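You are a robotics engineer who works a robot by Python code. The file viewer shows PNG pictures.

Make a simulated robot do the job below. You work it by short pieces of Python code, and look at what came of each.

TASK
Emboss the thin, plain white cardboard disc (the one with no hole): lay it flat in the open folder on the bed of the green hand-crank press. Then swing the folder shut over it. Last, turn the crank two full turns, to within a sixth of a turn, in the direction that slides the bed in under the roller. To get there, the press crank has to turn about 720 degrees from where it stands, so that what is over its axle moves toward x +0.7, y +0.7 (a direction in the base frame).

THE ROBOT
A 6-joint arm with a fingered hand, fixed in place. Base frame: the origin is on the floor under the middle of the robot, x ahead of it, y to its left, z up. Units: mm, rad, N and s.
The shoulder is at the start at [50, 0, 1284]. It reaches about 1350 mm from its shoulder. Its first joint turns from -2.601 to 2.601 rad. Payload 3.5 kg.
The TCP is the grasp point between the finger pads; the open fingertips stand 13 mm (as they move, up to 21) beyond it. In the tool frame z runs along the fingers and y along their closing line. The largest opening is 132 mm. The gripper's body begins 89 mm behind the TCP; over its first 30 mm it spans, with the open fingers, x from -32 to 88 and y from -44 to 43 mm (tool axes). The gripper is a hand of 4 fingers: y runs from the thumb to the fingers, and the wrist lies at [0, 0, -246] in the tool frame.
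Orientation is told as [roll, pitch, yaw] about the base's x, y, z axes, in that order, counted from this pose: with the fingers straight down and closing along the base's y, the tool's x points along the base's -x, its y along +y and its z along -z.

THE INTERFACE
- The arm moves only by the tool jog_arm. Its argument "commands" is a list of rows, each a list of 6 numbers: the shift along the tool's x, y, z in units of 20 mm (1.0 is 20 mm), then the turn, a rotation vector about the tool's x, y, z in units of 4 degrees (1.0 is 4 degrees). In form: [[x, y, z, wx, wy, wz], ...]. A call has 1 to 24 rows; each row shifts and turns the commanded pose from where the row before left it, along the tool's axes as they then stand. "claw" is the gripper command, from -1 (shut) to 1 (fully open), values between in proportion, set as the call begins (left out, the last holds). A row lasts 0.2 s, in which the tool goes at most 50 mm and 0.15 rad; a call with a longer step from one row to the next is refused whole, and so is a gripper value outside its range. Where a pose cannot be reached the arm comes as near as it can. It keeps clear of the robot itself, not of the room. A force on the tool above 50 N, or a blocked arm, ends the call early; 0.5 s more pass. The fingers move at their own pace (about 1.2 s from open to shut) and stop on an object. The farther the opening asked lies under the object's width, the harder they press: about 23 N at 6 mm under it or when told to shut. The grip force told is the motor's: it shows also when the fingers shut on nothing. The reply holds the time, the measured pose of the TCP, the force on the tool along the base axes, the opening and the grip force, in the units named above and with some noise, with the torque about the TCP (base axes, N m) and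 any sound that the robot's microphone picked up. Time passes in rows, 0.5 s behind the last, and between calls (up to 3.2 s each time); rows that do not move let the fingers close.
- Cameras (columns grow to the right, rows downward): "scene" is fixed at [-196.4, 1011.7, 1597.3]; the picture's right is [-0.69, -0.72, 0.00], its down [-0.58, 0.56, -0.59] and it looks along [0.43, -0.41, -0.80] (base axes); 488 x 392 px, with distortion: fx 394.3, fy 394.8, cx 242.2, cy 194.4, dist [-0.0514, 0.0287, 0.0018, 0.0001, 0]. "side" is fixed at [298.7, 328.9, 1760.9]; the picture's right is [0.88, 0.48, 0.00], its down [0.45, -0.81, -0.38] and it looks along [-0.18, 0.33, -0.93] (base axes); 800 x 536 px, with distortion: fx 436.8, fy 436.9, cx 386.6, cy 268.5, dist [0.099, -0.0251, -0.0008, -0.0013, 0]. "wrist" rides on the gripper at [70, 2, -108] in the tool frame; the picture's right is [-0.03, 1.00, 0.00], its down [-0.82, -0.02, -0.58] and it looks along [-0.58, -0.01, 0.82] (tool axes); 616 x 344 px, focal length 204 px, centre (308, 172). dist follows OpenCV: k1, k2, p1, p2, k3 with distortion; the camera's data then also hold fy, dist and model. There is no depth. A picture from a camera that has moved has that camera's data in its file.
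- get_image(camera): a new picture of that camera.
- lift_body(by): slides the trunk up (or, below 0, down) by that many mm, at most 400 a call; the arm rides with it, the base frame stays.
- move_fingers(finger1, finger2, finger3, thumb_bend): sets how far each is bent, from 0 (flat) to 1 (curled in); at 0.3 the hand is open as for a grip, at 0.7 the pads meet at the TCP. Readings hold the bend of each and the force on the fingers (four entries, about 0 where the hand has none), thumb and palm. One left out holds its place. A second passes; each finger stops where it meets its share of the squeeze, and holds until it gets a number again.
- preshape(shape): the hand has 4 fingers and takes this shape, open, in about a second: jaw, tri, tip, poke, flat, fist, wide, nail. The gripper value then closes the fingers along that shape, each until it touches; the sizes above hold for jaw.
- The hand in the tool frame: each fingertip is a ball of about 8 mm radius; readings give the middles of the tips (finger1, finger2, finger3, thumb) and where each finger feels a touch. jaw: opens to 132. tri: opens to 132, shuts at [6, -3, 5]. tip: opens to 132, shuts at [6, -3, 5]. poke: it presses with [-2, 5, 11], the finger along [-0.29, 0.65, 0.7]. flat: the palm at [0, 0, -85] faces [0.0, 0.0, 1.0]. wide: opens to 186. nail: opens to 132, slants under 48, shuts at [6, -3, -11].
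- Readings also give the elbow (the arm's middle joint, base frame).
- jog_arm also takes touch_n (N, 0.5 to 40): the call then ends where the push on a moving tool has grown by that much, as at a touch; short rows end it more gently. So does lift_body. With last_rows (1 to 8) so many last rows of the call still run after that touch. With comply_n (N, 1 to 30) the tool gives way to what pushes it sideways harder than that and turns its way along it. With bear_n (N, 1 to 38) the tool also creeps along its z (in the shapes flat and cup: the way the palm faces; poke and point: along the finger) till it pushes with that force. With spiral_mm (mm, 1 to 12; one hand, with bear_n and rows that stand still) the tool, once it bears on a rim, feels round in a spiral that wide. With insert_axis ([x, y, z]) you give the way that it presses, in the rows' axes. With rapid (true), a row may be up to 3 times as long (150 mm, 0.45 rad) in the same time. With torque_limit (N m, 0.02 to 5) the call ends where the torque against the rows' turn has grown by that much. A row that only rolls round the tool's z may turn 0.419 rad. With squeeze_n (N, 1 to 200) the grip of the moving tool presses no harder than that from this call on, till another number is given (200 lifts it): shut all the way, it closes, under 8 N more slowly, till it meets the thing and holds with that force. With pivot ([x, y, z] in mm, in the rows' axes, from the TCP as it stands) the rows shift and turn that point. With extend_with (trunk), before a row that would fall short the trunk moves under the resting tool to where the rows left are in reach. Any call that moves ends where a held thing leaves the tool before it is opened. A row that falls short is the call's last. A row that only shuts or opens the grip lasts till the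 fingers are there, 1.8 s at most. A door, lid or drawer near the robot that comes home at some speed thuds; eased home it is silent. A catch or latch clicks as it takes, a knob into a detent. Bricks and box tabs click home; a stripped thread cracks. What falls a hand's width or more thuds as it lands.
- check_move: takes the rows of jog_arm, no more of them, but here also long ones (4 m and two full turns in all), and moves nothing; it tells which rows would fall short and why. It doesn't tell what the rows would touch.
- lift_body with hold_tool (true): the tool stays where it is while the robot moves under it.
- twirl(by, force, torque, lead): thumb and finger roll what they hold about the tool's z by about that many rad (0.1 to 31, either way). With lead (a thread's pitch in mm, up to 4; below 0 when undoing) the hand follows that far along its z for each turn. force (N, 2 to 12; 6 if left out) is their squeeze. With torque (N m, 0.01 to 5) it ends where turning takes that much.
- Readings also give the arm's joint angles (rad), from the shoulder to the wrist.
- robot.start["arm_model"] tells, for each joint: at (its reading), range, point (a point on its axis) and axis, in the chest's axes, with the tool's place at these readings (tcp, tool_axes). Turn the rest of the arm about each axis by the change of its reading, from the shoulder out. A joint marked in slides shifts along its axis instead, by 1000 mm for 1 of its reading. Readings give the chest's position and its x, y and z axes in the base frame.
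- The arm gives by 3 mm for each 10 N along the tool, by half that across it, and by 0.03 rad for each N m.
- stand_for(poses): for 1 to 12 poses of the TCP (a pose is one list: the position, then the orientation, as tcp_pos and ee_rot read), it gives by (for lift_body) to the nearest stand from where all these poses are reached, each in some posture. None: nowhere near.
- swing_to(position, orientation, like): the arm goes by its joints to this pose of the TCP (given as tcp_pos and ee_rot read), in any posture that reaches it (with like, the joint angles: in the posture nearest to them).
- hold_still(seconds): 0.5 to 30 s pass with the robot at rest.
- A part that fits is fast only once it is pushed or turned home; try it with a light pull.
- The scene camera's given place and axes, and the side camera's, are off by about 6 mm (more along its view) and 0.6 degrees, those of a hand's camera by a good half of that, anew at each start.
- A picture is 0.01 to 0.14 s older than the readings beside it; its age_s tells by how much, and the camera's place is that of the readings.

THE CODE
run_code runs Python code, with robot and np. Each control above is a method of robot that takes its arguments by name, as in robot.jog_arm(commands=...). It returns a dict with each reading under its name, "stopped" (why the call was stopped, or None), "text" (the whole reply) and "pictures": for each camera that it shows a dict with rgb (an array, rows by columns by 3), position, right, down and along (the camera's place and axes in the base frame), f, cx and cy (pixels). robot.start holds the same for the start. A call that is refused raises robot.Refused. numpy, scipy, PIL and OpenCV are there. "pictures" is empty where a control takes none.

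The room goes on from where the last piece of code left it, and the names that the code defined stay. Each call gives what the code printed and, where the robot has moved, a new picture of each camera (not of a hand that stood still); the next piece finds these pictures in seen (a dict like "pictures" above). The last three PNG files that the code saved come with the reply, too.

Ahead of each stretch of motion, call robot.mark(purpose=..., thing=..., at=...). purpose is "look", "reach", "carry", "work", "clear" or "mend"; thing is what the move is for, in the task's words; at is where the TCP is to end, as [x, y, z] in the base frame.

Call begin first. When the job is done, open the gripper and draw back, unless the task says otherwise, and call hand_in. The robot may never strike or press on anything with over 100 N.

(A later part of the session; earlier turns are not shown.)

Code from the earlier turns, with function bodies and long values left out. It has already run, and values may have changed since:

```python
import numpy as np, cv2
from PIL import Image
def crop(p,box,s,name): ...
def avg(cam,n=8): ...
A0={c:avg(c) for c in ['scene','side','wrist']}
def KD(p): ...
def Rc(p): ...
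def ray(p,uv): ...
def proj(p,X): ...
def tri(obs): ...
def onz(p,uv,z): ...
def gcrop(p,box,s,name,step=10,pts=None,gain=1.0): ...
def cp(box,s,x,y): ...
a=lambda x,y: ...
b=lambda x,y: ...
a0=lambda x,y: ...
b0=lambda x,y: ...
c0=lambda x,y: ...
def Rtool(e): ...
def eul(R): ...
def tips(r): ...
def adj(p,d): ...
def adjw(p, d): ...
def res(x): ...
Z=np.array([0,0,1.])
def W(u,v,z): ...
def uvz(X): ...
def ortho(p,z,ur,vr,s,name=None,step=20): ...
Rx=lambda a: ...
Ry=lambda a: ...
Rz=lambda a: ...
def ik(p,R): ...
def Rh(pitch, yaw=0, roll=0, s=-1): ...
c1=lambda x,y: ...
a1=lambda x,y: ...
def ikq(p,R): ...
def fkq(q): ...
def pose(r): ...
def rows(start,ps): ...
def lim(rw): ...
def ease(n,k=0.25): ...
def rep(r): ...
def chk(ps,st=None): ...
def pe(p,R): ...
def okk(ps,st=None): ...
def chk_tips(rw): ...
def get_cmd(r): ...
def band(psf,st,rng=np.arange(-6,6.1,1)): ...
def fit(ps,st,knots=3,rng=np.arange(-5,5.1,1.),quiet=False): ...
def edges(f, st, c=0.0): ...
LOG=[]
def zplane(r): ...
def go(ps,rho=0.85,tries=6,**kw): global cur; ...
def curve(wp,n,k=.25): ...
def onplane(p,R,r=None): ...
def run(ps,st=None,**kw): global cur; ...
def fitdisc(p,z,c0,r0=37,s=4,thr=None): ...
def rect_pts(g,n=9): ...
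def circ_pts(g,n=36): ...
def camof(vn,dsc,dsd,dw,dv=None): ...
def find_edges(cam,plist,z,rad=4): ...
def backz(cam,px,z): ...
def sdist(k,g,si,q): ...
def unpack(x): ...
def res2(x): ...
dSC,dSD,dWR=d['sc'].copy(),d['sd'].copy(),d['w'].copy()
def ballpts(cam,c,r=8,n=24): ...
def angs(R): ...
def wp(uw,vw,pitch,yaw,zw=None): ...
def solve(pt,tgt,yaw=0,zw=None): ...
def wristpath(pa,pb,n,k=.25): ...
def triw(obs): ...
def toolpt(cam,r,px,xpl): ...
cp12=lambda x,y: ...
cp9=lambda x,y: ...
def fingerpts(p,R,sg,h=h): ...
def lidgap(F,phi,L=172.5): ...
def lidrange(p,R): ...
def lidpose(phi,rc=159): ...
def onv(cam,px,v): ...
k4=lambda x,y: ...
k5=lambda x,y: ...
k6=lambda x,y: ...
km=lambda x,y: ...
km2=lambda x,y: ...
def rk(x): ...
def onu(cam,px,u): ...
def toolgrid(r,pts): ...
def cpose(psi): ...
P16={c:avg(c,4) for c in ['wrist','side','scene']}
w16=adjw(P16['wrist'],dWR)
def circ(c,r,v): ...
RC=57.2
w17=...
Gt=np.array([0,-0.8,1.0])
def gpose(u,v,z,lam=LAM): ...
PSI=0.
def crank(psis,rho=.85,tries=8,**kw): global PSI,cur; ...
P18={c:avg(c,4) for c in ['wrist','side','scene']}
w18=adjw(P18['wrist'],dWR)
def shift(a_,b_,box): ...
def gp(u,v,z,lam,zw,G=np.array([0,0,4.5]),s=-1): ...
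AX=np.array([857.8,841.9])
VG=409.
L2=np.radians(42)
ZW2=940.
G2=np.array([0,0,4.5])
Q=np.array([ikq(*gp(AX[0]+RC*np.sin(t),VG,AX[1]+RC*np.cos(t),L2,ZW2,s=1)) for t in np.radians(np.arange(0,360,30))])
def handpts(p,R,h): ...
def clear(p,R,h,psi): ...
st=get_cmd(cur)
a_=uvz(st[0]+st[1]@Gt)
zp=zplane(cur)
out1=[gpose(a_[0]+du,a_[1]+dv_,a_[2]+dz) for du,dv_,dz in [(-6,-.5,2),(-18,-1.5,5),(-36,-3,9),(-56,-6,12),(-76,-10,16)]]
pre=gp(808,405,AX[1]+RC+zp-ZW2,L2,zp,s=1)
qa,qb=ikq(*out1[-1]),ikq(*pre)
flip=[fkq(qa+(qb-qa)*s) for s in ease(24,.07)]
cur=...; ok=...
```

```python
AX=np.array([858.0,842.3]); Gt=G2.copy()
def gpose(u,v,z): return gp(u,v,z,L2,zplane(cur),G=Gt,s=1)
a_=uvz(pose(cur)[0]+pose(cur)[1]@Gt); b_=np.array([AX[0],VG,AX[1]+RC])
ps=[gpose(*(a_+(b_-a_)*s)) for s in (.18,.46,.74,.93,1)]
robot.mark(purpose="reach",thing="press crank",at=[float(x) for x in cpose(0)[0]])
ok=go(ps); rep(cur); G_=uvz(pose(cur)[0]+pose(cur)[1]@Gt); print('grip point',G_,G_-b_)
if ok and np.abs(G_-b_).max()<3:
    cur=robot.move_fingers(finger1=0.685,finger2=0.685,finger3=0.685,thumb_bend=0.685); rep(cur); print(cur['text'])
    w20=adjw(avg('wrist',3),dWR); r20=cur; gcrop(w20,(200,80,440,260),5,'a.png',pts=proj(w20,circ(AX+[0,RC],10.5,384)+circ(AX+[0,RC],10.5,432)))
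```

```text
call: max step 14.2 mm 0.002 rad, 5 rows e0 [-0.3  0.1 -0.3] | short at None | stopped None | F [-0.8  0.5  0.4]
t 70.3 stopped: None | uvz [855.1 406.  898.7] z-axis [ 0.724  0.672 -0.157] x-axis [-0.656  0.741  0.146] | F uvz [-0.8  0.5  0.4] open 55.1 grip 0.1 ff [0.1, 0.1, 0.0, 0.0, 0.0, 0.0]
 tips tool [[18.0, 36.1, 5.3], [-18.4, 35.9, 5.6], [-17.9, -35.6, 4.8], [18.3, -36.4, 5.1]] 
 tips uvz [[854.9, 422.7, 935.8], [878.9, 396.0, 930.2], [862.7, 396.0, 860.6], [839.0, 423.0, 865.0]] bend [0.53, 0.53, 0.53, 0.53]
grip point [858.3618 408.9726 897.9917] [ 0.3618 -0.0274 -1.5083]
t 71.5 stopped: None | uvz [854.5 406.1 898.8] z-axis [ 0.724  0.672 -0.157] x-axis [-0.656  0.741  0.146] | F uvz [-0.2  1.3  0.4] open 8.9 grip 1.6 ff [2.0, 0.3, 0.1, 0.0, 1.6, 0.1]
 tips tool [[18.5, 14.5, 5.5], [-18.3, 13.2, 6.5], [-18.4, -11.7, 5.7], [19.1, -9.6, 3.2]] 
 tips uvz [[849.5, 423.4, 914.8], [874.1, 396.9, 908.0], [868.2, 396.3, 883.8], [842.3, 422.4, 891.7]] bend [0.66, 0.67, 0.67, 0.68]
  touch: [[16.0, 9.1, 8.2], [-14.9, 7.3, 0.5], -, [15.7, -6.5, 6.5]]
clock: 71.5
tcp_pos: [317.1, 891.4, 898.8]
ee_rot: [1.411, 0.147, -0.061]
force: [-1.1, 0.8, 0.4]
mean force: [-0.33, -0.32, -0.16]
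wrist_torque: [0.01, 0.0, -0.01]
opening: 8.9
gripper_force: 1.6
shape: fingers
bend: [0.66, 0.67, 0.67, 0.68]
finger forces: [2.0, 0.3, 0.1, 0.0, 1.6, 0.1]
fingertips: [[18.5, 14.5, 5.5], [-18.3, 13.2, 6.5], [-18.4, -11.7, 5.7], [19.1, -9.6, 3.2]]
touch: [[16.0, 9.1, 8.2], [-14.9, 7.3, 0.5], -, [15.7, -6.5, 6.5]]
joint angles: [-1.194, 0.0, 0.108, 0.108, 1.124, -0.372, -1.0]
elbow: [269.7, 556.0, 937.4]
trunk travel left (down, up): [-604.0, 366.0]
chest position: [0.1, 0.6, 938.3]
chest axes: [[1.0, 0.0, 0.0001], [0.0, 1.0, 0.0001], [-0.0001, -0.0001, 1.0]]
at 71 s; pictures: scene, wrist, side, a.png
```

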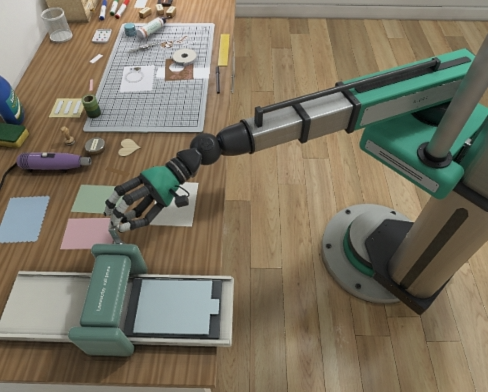

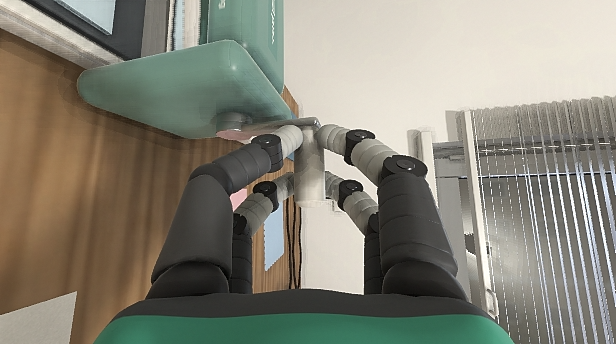

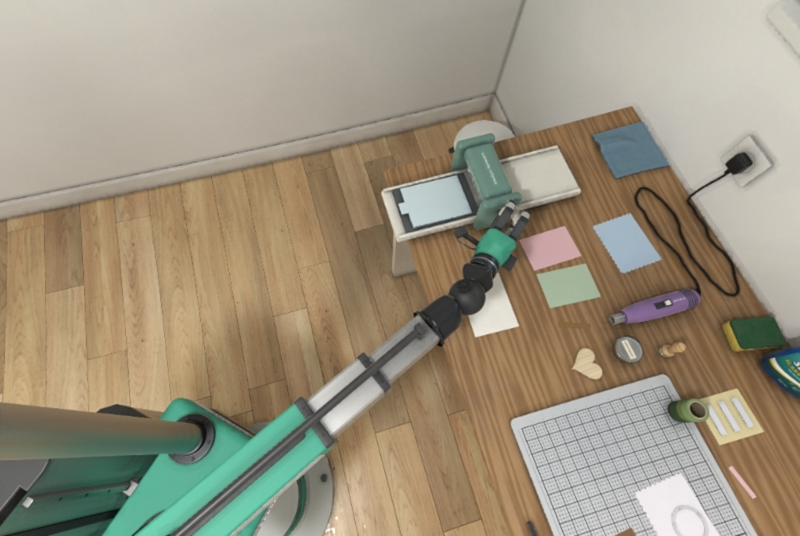

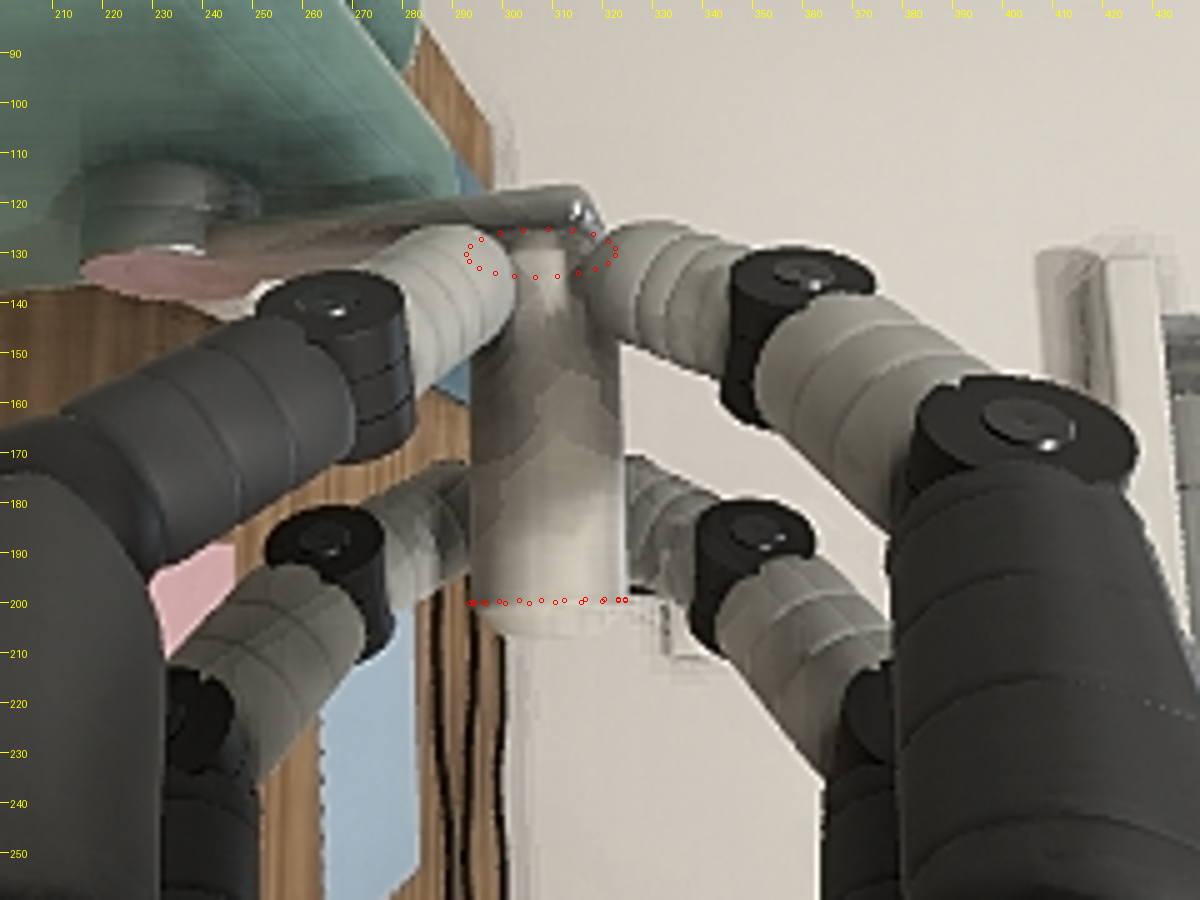

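```python
robot.mark(purpose="work",thing="press crank",at=[float(x) for x in cpose(720)[0]])
ok=crank([4,10,18,27,36,45]); rep(cur)
def kview(nm='a.png'):
    w_=adjw(avg('wrist',2),dWR); k_=AX+RC*np.array([np.sin(np.radians(PSI)),np.cos(np.radians(PSI))])
    gcrop(w_,(190,70,440,260),4,nm,pts=proj(w_,circ(k_,10.5,384)+circ(k_,10.5,432)+circ(AX,13.8,434.8)))
kview()
```

```text
call max step 9.0 mm 0.033 rad, 6 rows ez 1.0 short None stop None | psi 43.5 r 57.0 v 409.0 | Ft -2.7 Fr -0.5 Fv -1.8 [2.9, 0.2, 0.0, 0.1, 3.5, 0.0] 11.1
t 73.2 stopped: None | uvz [894.  406.  884.6] z-axis [ 0.71   0.671 -0.215] x-axis [-0.64   0.742  0.2  ] | F uvz [-2.3 -1.8  1.5] open 11.1 grip 3.6 ff [2.9, 0.2, 0.0, 0.1, 3.5, 0.0]
 tips tool [[18.5, 14.5, 5.5], [-18.0, 12.0, 5.0], [-18.4, -12.9, 5.5], [18.4, -12.3, 6.4]] 
 tips uvz [[890.3, 423.3, 901.0], [912.6, 395.9, 891.4], [905.9, 396.1, 867.4], [883.1, 423.9, 875.1]] bend [0.66, 0.68, 0.66, 0.69]
  touch: [[16.1, 9.4, 9.3], -, -, [15.7, -6.8, 9.4]]
at 73 s; pictures: scene, wrist, side, a.png
```

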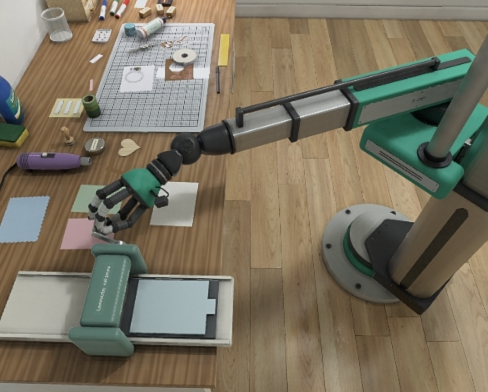

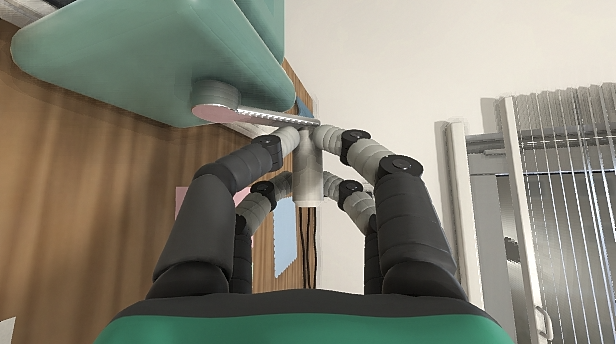

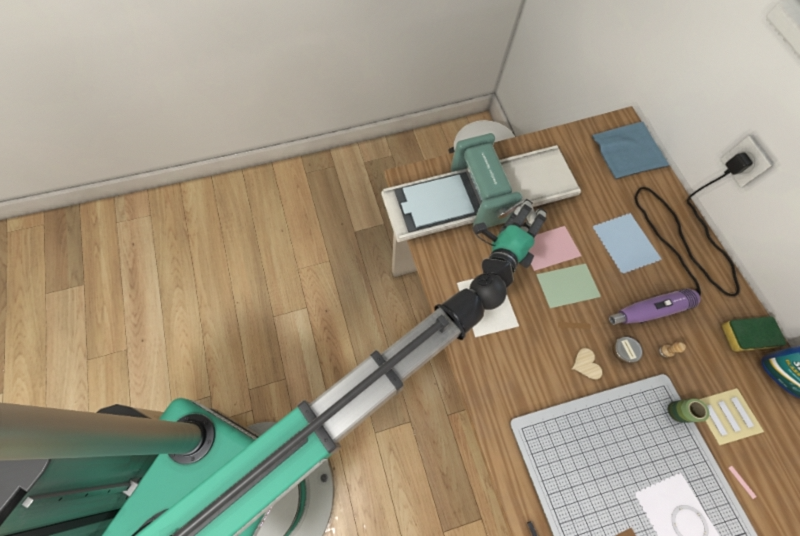

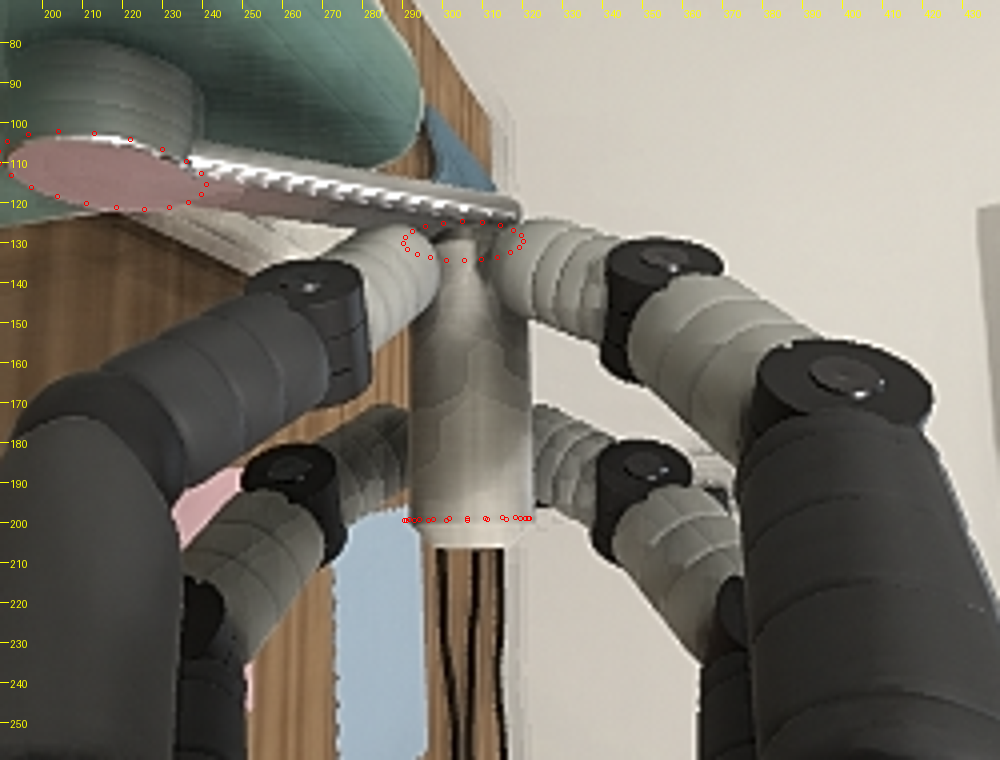

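```python
ok=crank(45+315*ease(24,.08)); rep(cur); kview()
```

```text
call max step 13.9 mm 0.089 rad, 24 rows ez -0.6 short None stop None | psi 359.8 r 59.9 v 408.0 | Ft -3.3 Fr -4.9 Fv -1.1 [2.3, 0.0, 4.7, 0.0, 5.4, 0.0] 11.8
t 78.6 stopped: None | uvz [854.5 405.  902.9] z-axis [ 0.727  0.669 -0.154] x-axis [-0.655  0.743  0.136] | F uvz [-3.3 -1.1 -4.9] open 11.8 grip 6.2 ff [2.3, 0.0, 4.7, 0.0, 5.4, 0.0]
 tips tool [[17.5, 11.5, 4.8], [-17.7, 10.7, 4.8], [-18.3, -9.1, 5.3], [18.7, -15.3, 6.8]] 
 tips uvz [[848.9, 421.2, 915.8], [871.8, 395.0, 910.2], [868.5, 394.9, 890.7], [844.1, 423.4, 889.4]] bend [0.68, 0.69, 0.69, 0.67]
  touch: [[16.3, 5.9, 7.9], -, [-14.7, -7.7, 0.9], [16.3, -10.5, 9.4]]
  heard: thud
at 79 s; pictures: scene, wrist, side, a.png
```

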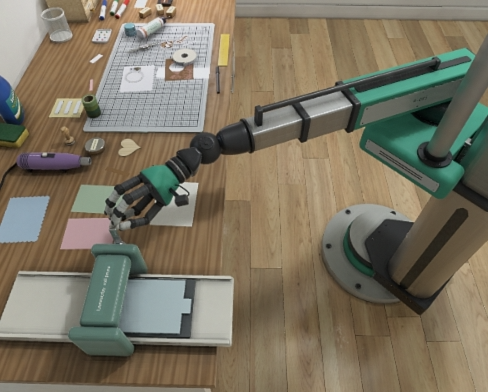

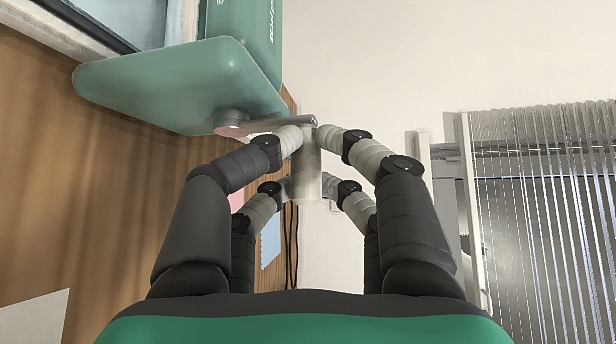

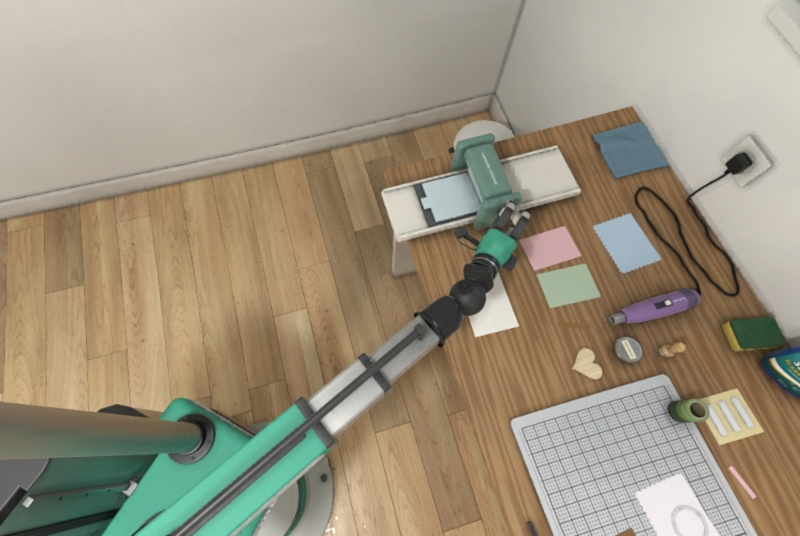

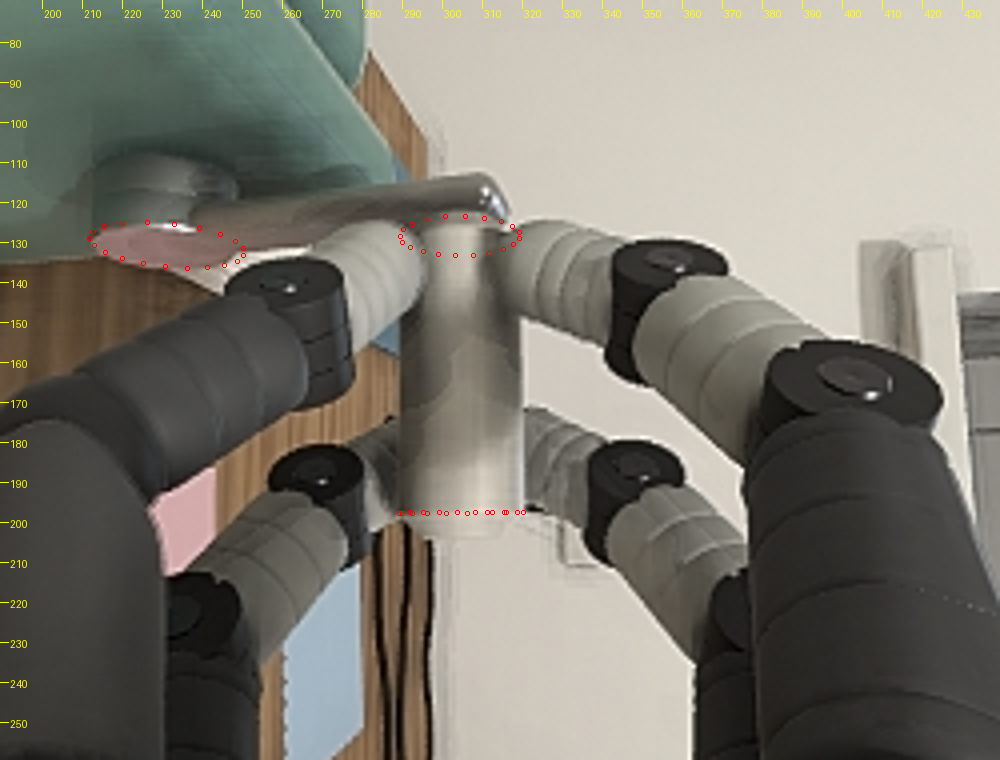

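```python
print(cur['text'])
P21={c:avg(c,5) for c in ['side','scene']}
def diffimg(a_,b_,name,s=2):
    A_=np.asarray(a_['rgb']);B_=np.asarray(b_['rgb']); B_=B_*np.median(A_/np.maximum(B_,1),axis=(0,1))
    D_=np.clip(np.abs(A_-B_).max(2)*4,0,255); I=Image.fromarray(D_.astype(np.uint8)); I.resize((int(I.width*s),int(I.height*s))).save(name)
diffimg(A0['side'],P21['side'],'a.png',1.7)
ortho(adj(P21['scene'],dSC),783,(590,1130),(420,680),2.7,'b.png',20)
ortho(adj(P21['side'],dSD),783,(590,1130),(420,680),2.7,'c.png',20)
print('scene press',shift(P16['scene'],P21['scene'],(65,325,135,362)),'tray far end',shift(P16['scene'],P21['scene'],(0,265,30,290)),'side tray',shift(P16['side'],P21['side'],(545,140,590,200)))
```

```text
clock: 78.6
tcp_pos: [317.9, 890.6, 902.9]
ee_rot: [1.415, 0.136, -0.063]
force: [-1.6, -3.1, -4.9]
wrist_torque: [-0.02, 0.04, 0.12]
opening: 11.8
gripper_force: 6.2
shape: fingers
bend: [0.68, 0.69, 0.69, 0.67]
finger forces: [2.3, 0.0, 4.7, 0.0, 5.4, 0.0]
fingertips: [[17.5, 11.5, 4.8], [-17.7, 10.7, 4.8], [-18.3, -9.1, 5.3], [18.7, -15.3, 6.8]]
touch: [[16.3, 5.9, 7.9], -, [-14.7, -7.7, 0.9], [16.3, -10.5, 9.4]]
joint angles: [-1.192, 0.0, 0.108, 0.108, 1.134, -0.37, -1.023]
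elbow: [270.3, 551.8, 941.0]
joints allow a turn about the tool's z of: [4.014, -1.92]
trunk travel left (down, up): [-604.0, 366.0]
chest position: [0.3, 0.0, 939.3]
chest axes: [[1.0, 0.0, 0.0], [0.0, 1.0, -0.0002], [0.0, 0.0002, 1.0]]
heard: thud
scene press [ 0.26 -0.45] tray far end [ 1.12 -1.17] side tray [-0.07  0.88]
at 84 s; pictures: a.png, b.png, c.png
```

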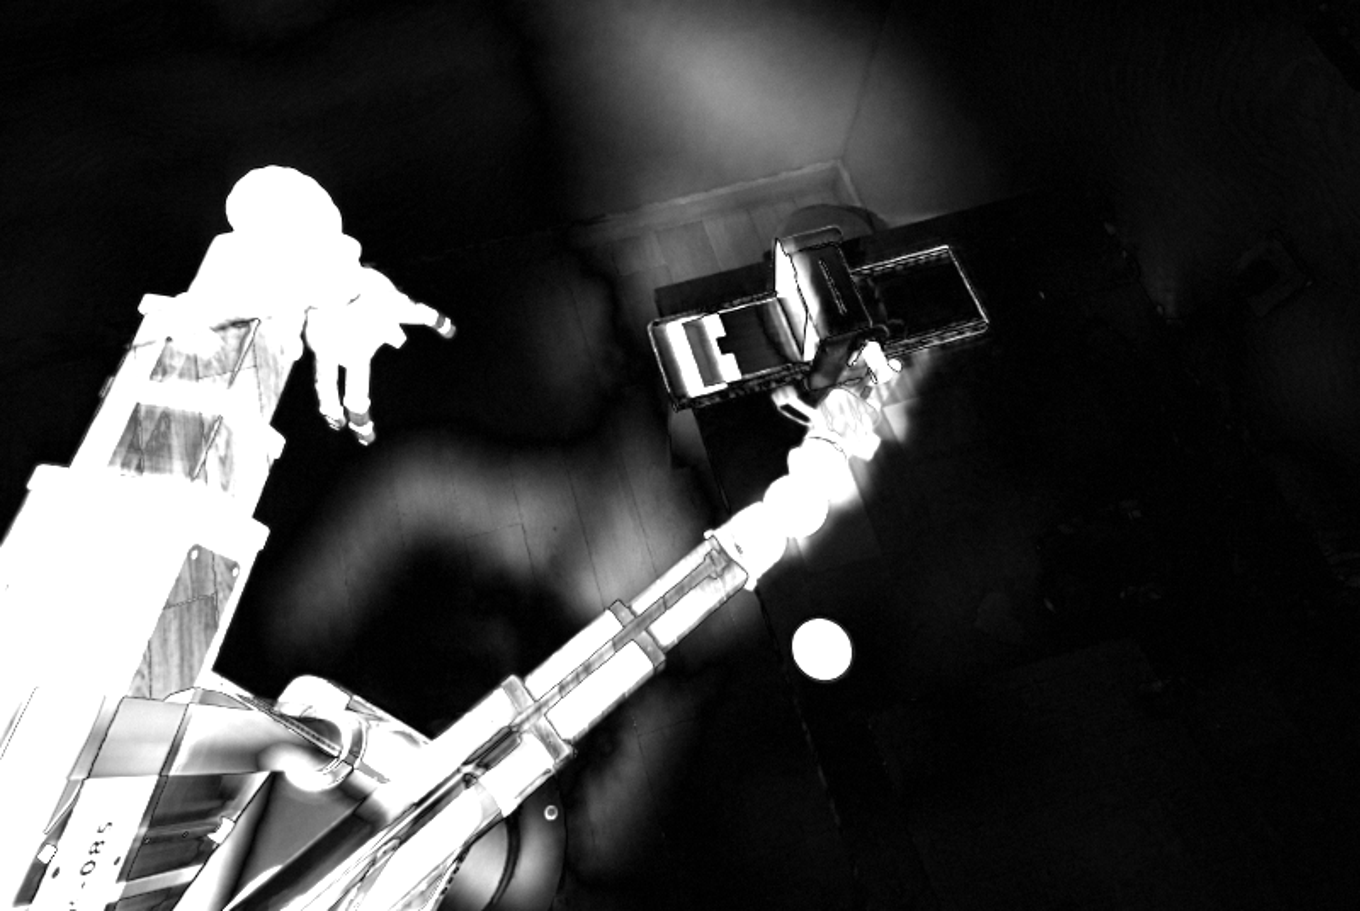

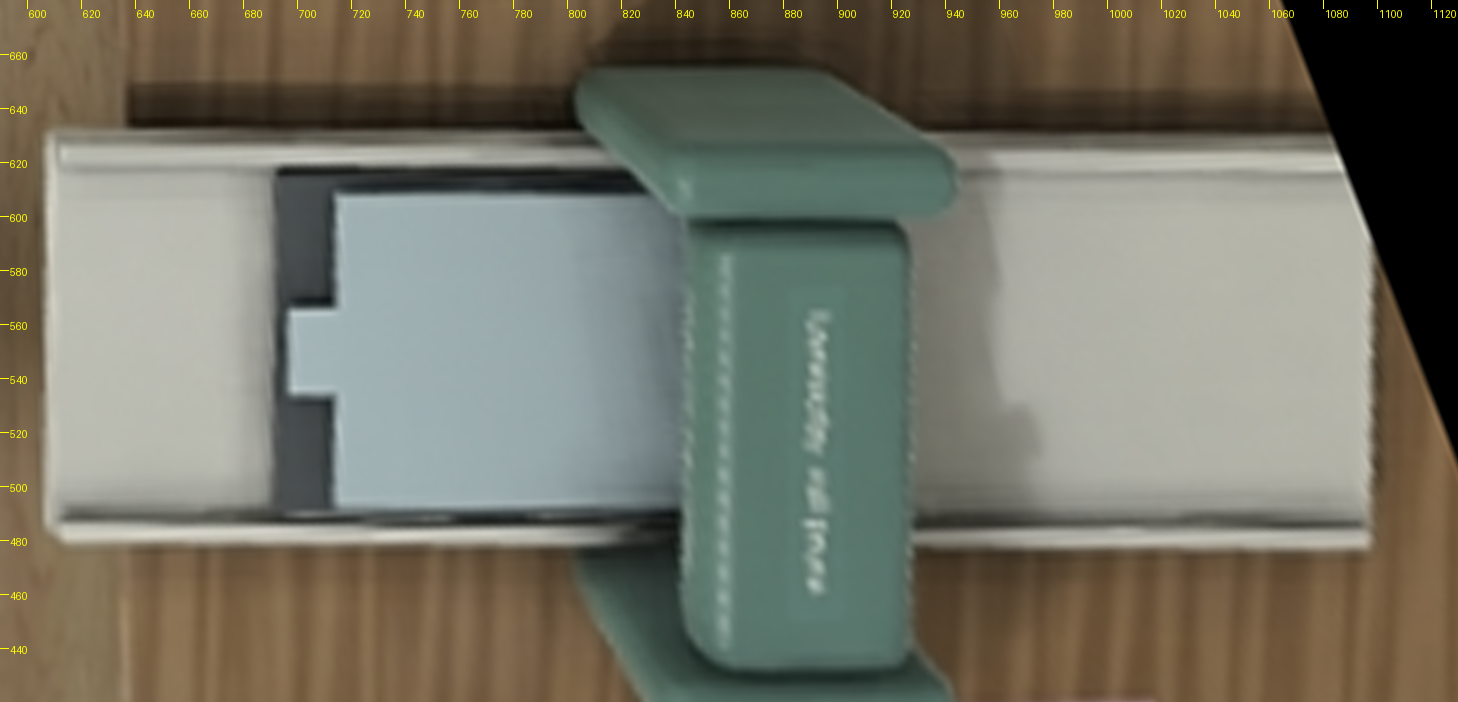

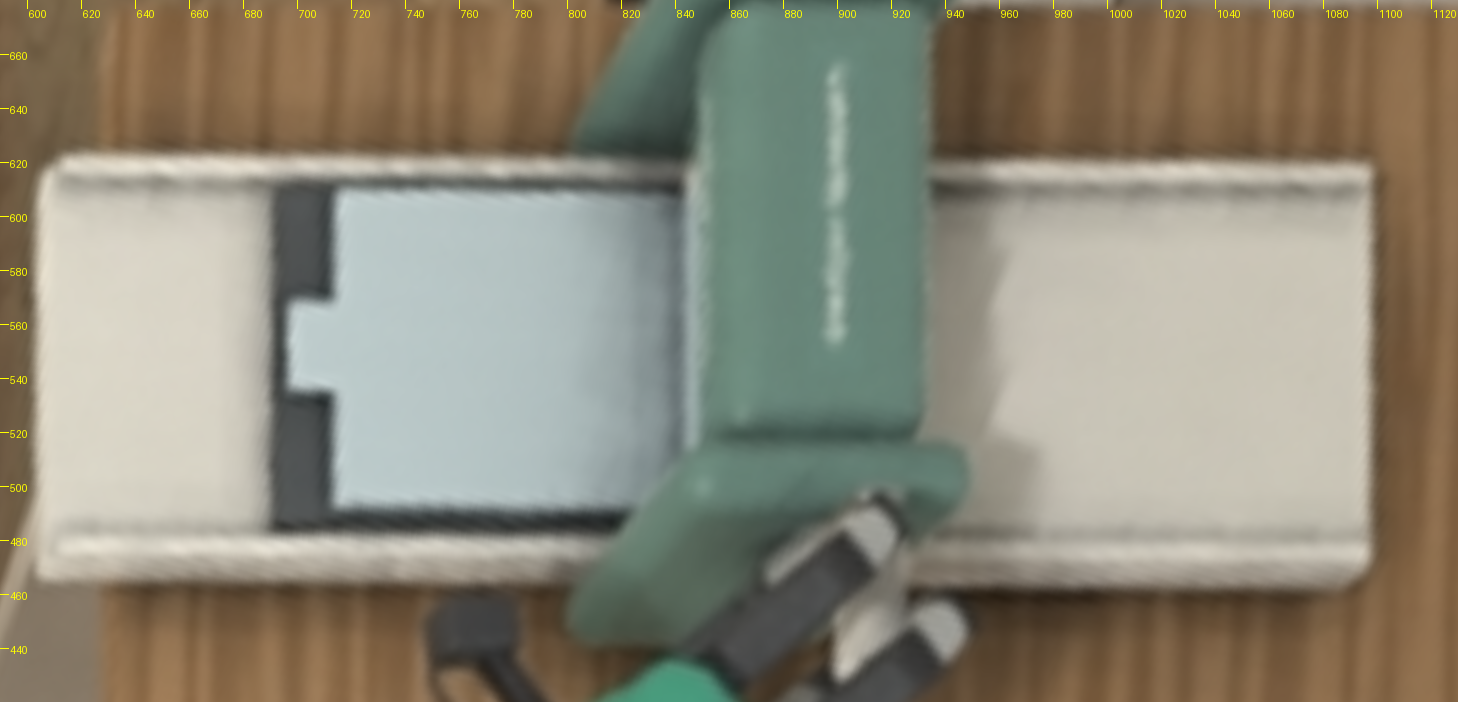

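```python
robot.mark(purpose="work",thing="press crank",at=[float(x) for x in cpose(720)[0]])
ok=crank(360+165*ease(13,.12)); rep(cur)
if ok and np.linalg.norm(cur['force'])<12 and max(cur['finger forces'])>1:
    ok=crank(525+197*ease(15,.12)); rep(cur)
kview()
```

```text
call max step 13.8 mm 0.089 rad, 13 rows ez 1.4 short None stop None | psi 521.1 r 57.5 v 408.4 | Ft -4.8 Fr 10.3 Fv -1.3 [3.9, 8.4, 4.9, 0.0, 0.0, 0.1] 13.1
t 88.5 stopped: None | uvz [874.6 405.4 790.6] z-axis [ 0.435  0.668 -0.603] x-axis [-0.38   0.744  0.55 ] | F uvz [ 7.9 -1.3 -8.2] open 13.1 grip 8.6 ff [3.9, 8.4, 4.9, 0.0, 0.0, 0.1]
 tips tool [[17.8, 16.1, 5.9], [-17.7, 11.0, 5.5], [-17.3, -7.3, 4.1], [18.1, -11.6, 5.8]] 
 tips uvz [[883.6, 422.4, 806.1], [892.7, 395.8, 783.9], [877.0, 395.3, 774.4], [860.8, 422.8, 790.3]] bend [0.65, 0.68, 0.71, 0.68]
  touch: [[16.6, 11.4, 8.5], [-14.9, 8.6, 1.2], [-14.8, -4.5, -0.3], -]
  call max step 14.4 mm 0.092 rad, 15 rows ez -1.5 short None stop stopped in row 8: the held thing left the tool; the commanded pose is now the measured one | psi 596.1 r 54.4 v 410.2 | Ft -11.0 Fr 3.4 Fv -2.3 [0.0, 0.0, 12.2, 0.1, 0.0, 0.0] 0.8
t 90.7 stopped: stopped in row 8: the held thing left the tool; the commanded pose is now the measured one | uvz [810.3 407.2 814.2] z-axis [ 0.553  0.667 -0.499] x-axis [-0.491  0.745  0.452] | F uvz [  3.3  -2.3 -11. ] open 0.8 grip 6.8 ff [0.0, 0.0, 12.2, 0.1, 0.0, 0.0]
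 tips tool [[18.1, 4.2, 2.0], [-18.3, 10.7, 5.6], [-19.0, -16.6, 7.2], [18.9, -10.5, 6.0]] 
 tips uvz [[805.4, 421.9, 824.5], [829.6, 397.2, 811.0], [812.5, 397.9, 789.7], [797.3, 425.3, 812.0]] bend [0.72, 0.68, 0.64, 0.68]
  touch: [-, -, [-16.4, -13.9, 5.7], -]
at 91 s; pictures: scene, wrist, side, a.png
```

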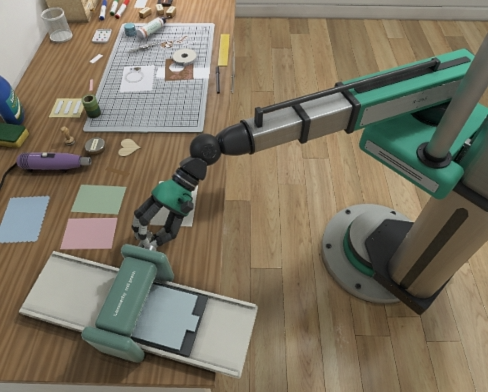

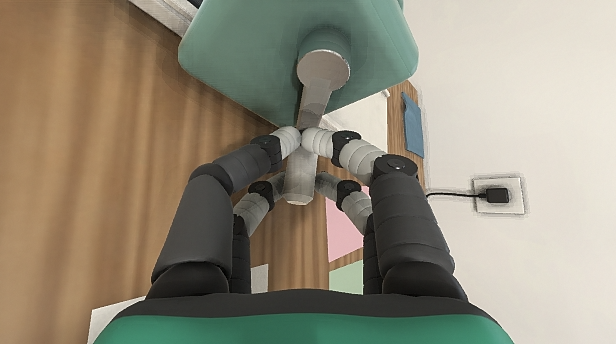

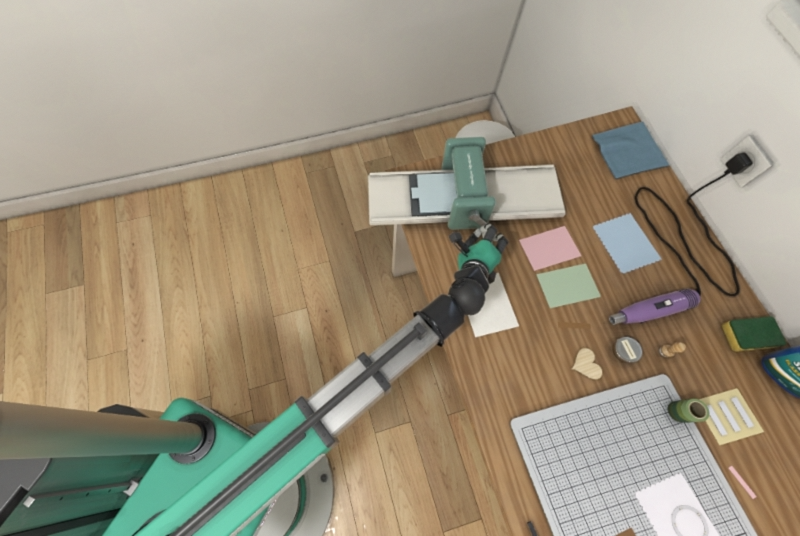

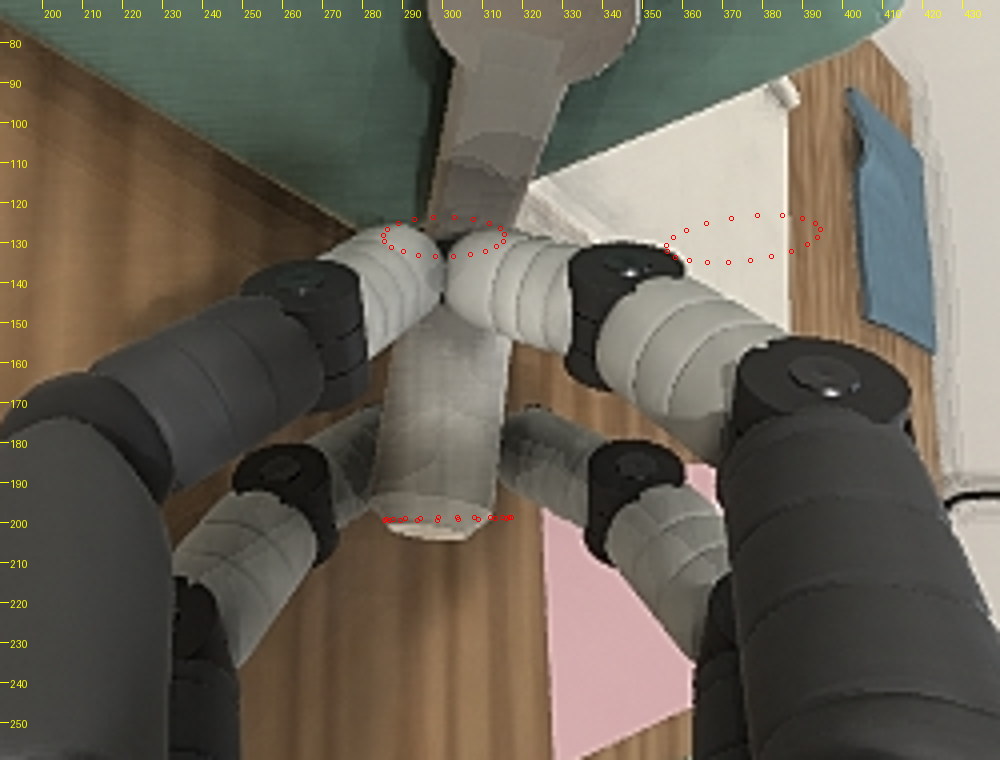

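```python
print(LOG[-2]['text']); print(cur['text']); r22=cur
P22={c:avg(c,5) for c in ['side','scene','wrist']}
c22,s22,w22=adj(P22['scene'],dSC),adj(P22['side'],dSD),adjw(P22['wrist'],dWR)
ortho(c22,780,(540,1130),(380,720),2.5,'a.png',20)
ortho(s22,780,(540,1130),(380,720),2.5,'b.png',20)
gcrop(w22,(100,0,460,240),4,'c.png')
print(list(LOG[-2]['pictures'].keys()))
```

```text
clock: 88.5
tcp_pos: [331.8, 905.1, 790.6]
ee_rot: [0.764, 0.582, -0.313]
force: [6.5, 4.7, -8.2]
wrist_torque: [0.03, 0.2, -0.01]
opening: 13.1
gripper_force: 8.6
shape: fingers
bend: [0.65, 0.68, 0.71, 0.68]
finger forces: [3.9, 8.4, 4.9, 0.0, 0.0, 0.1]
fingertips: [[17.8, 16.1, 5.9], [-17.7, 11.0, 5.5], [-17.3, -7.3, 4.1], [18.1, -11.6, 5.8]]
touch: [[16.6, 11.4, 8.5], [-14.9, 8.6, 1.2], [-14.8, -4.5, -0.3], -]
joint angles: [-1.147, 0.0, 0.15, 0.15, 0.661, -0.871, -0.122]
elbow: [331.4, 620.6, 940.5]
joints allow a turn about the tool's z of: [3.142, -2.793]
trunk travel left (down, up): [-604.0, 366.0]
chest position: [0.8, 0.5, 939.3]
chest axes: [[1.0, 0.0, -0.0007], [0.0, 1.0, -0.0009], [0.0007, 0.0009, 1.0]]
clock: 90.7
tcp_pos: [285.1, 860.9, 814.2]
ee_rot: [0.977, 0.469, -0.203]
force: [4.0, 0.7, -11.0]
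wrist_torque: [0.1, -0.01, 0.01]
opening: 0.8
gripper_force: 6.8
shape: fingers
bend: [0.72, 0.68, 0.64, 0.68]
finger forces: [0.0, 0.0, 12.2, 0.1, 0.0, 0.0]
fingertips: [[18.1, 4.2, 2.0], [-18.3, 10.7, 5.6], [-19.0, -16.6, 7.2], [18.9, -10.5, 6.0]]
touch: [-, -, [-16.4, -13.9, 5.7], -]
joint angles: [-1.196, 0.0, 0.108, 0.108, 0.667, -0.689, -0.246]
elbow: [266.9, 556.5, 940.9]
joints allow a turn about the tool's z of: [3.142, -2.618]
trunk travel left (down, up): [-603.0, 367.0]
chest position: [1.5, 1.1, 938.7]
chest axes: [[1.0, 0.0, -0.0005], [0.0, 1.0, -0.001], [0.0005, 0.001, 1.0]]
stopped in row 8: the held thing left the tool; the commanded pose is now the measured one
[]
at 91 s; pictures: a.png, b.png, c.png
```

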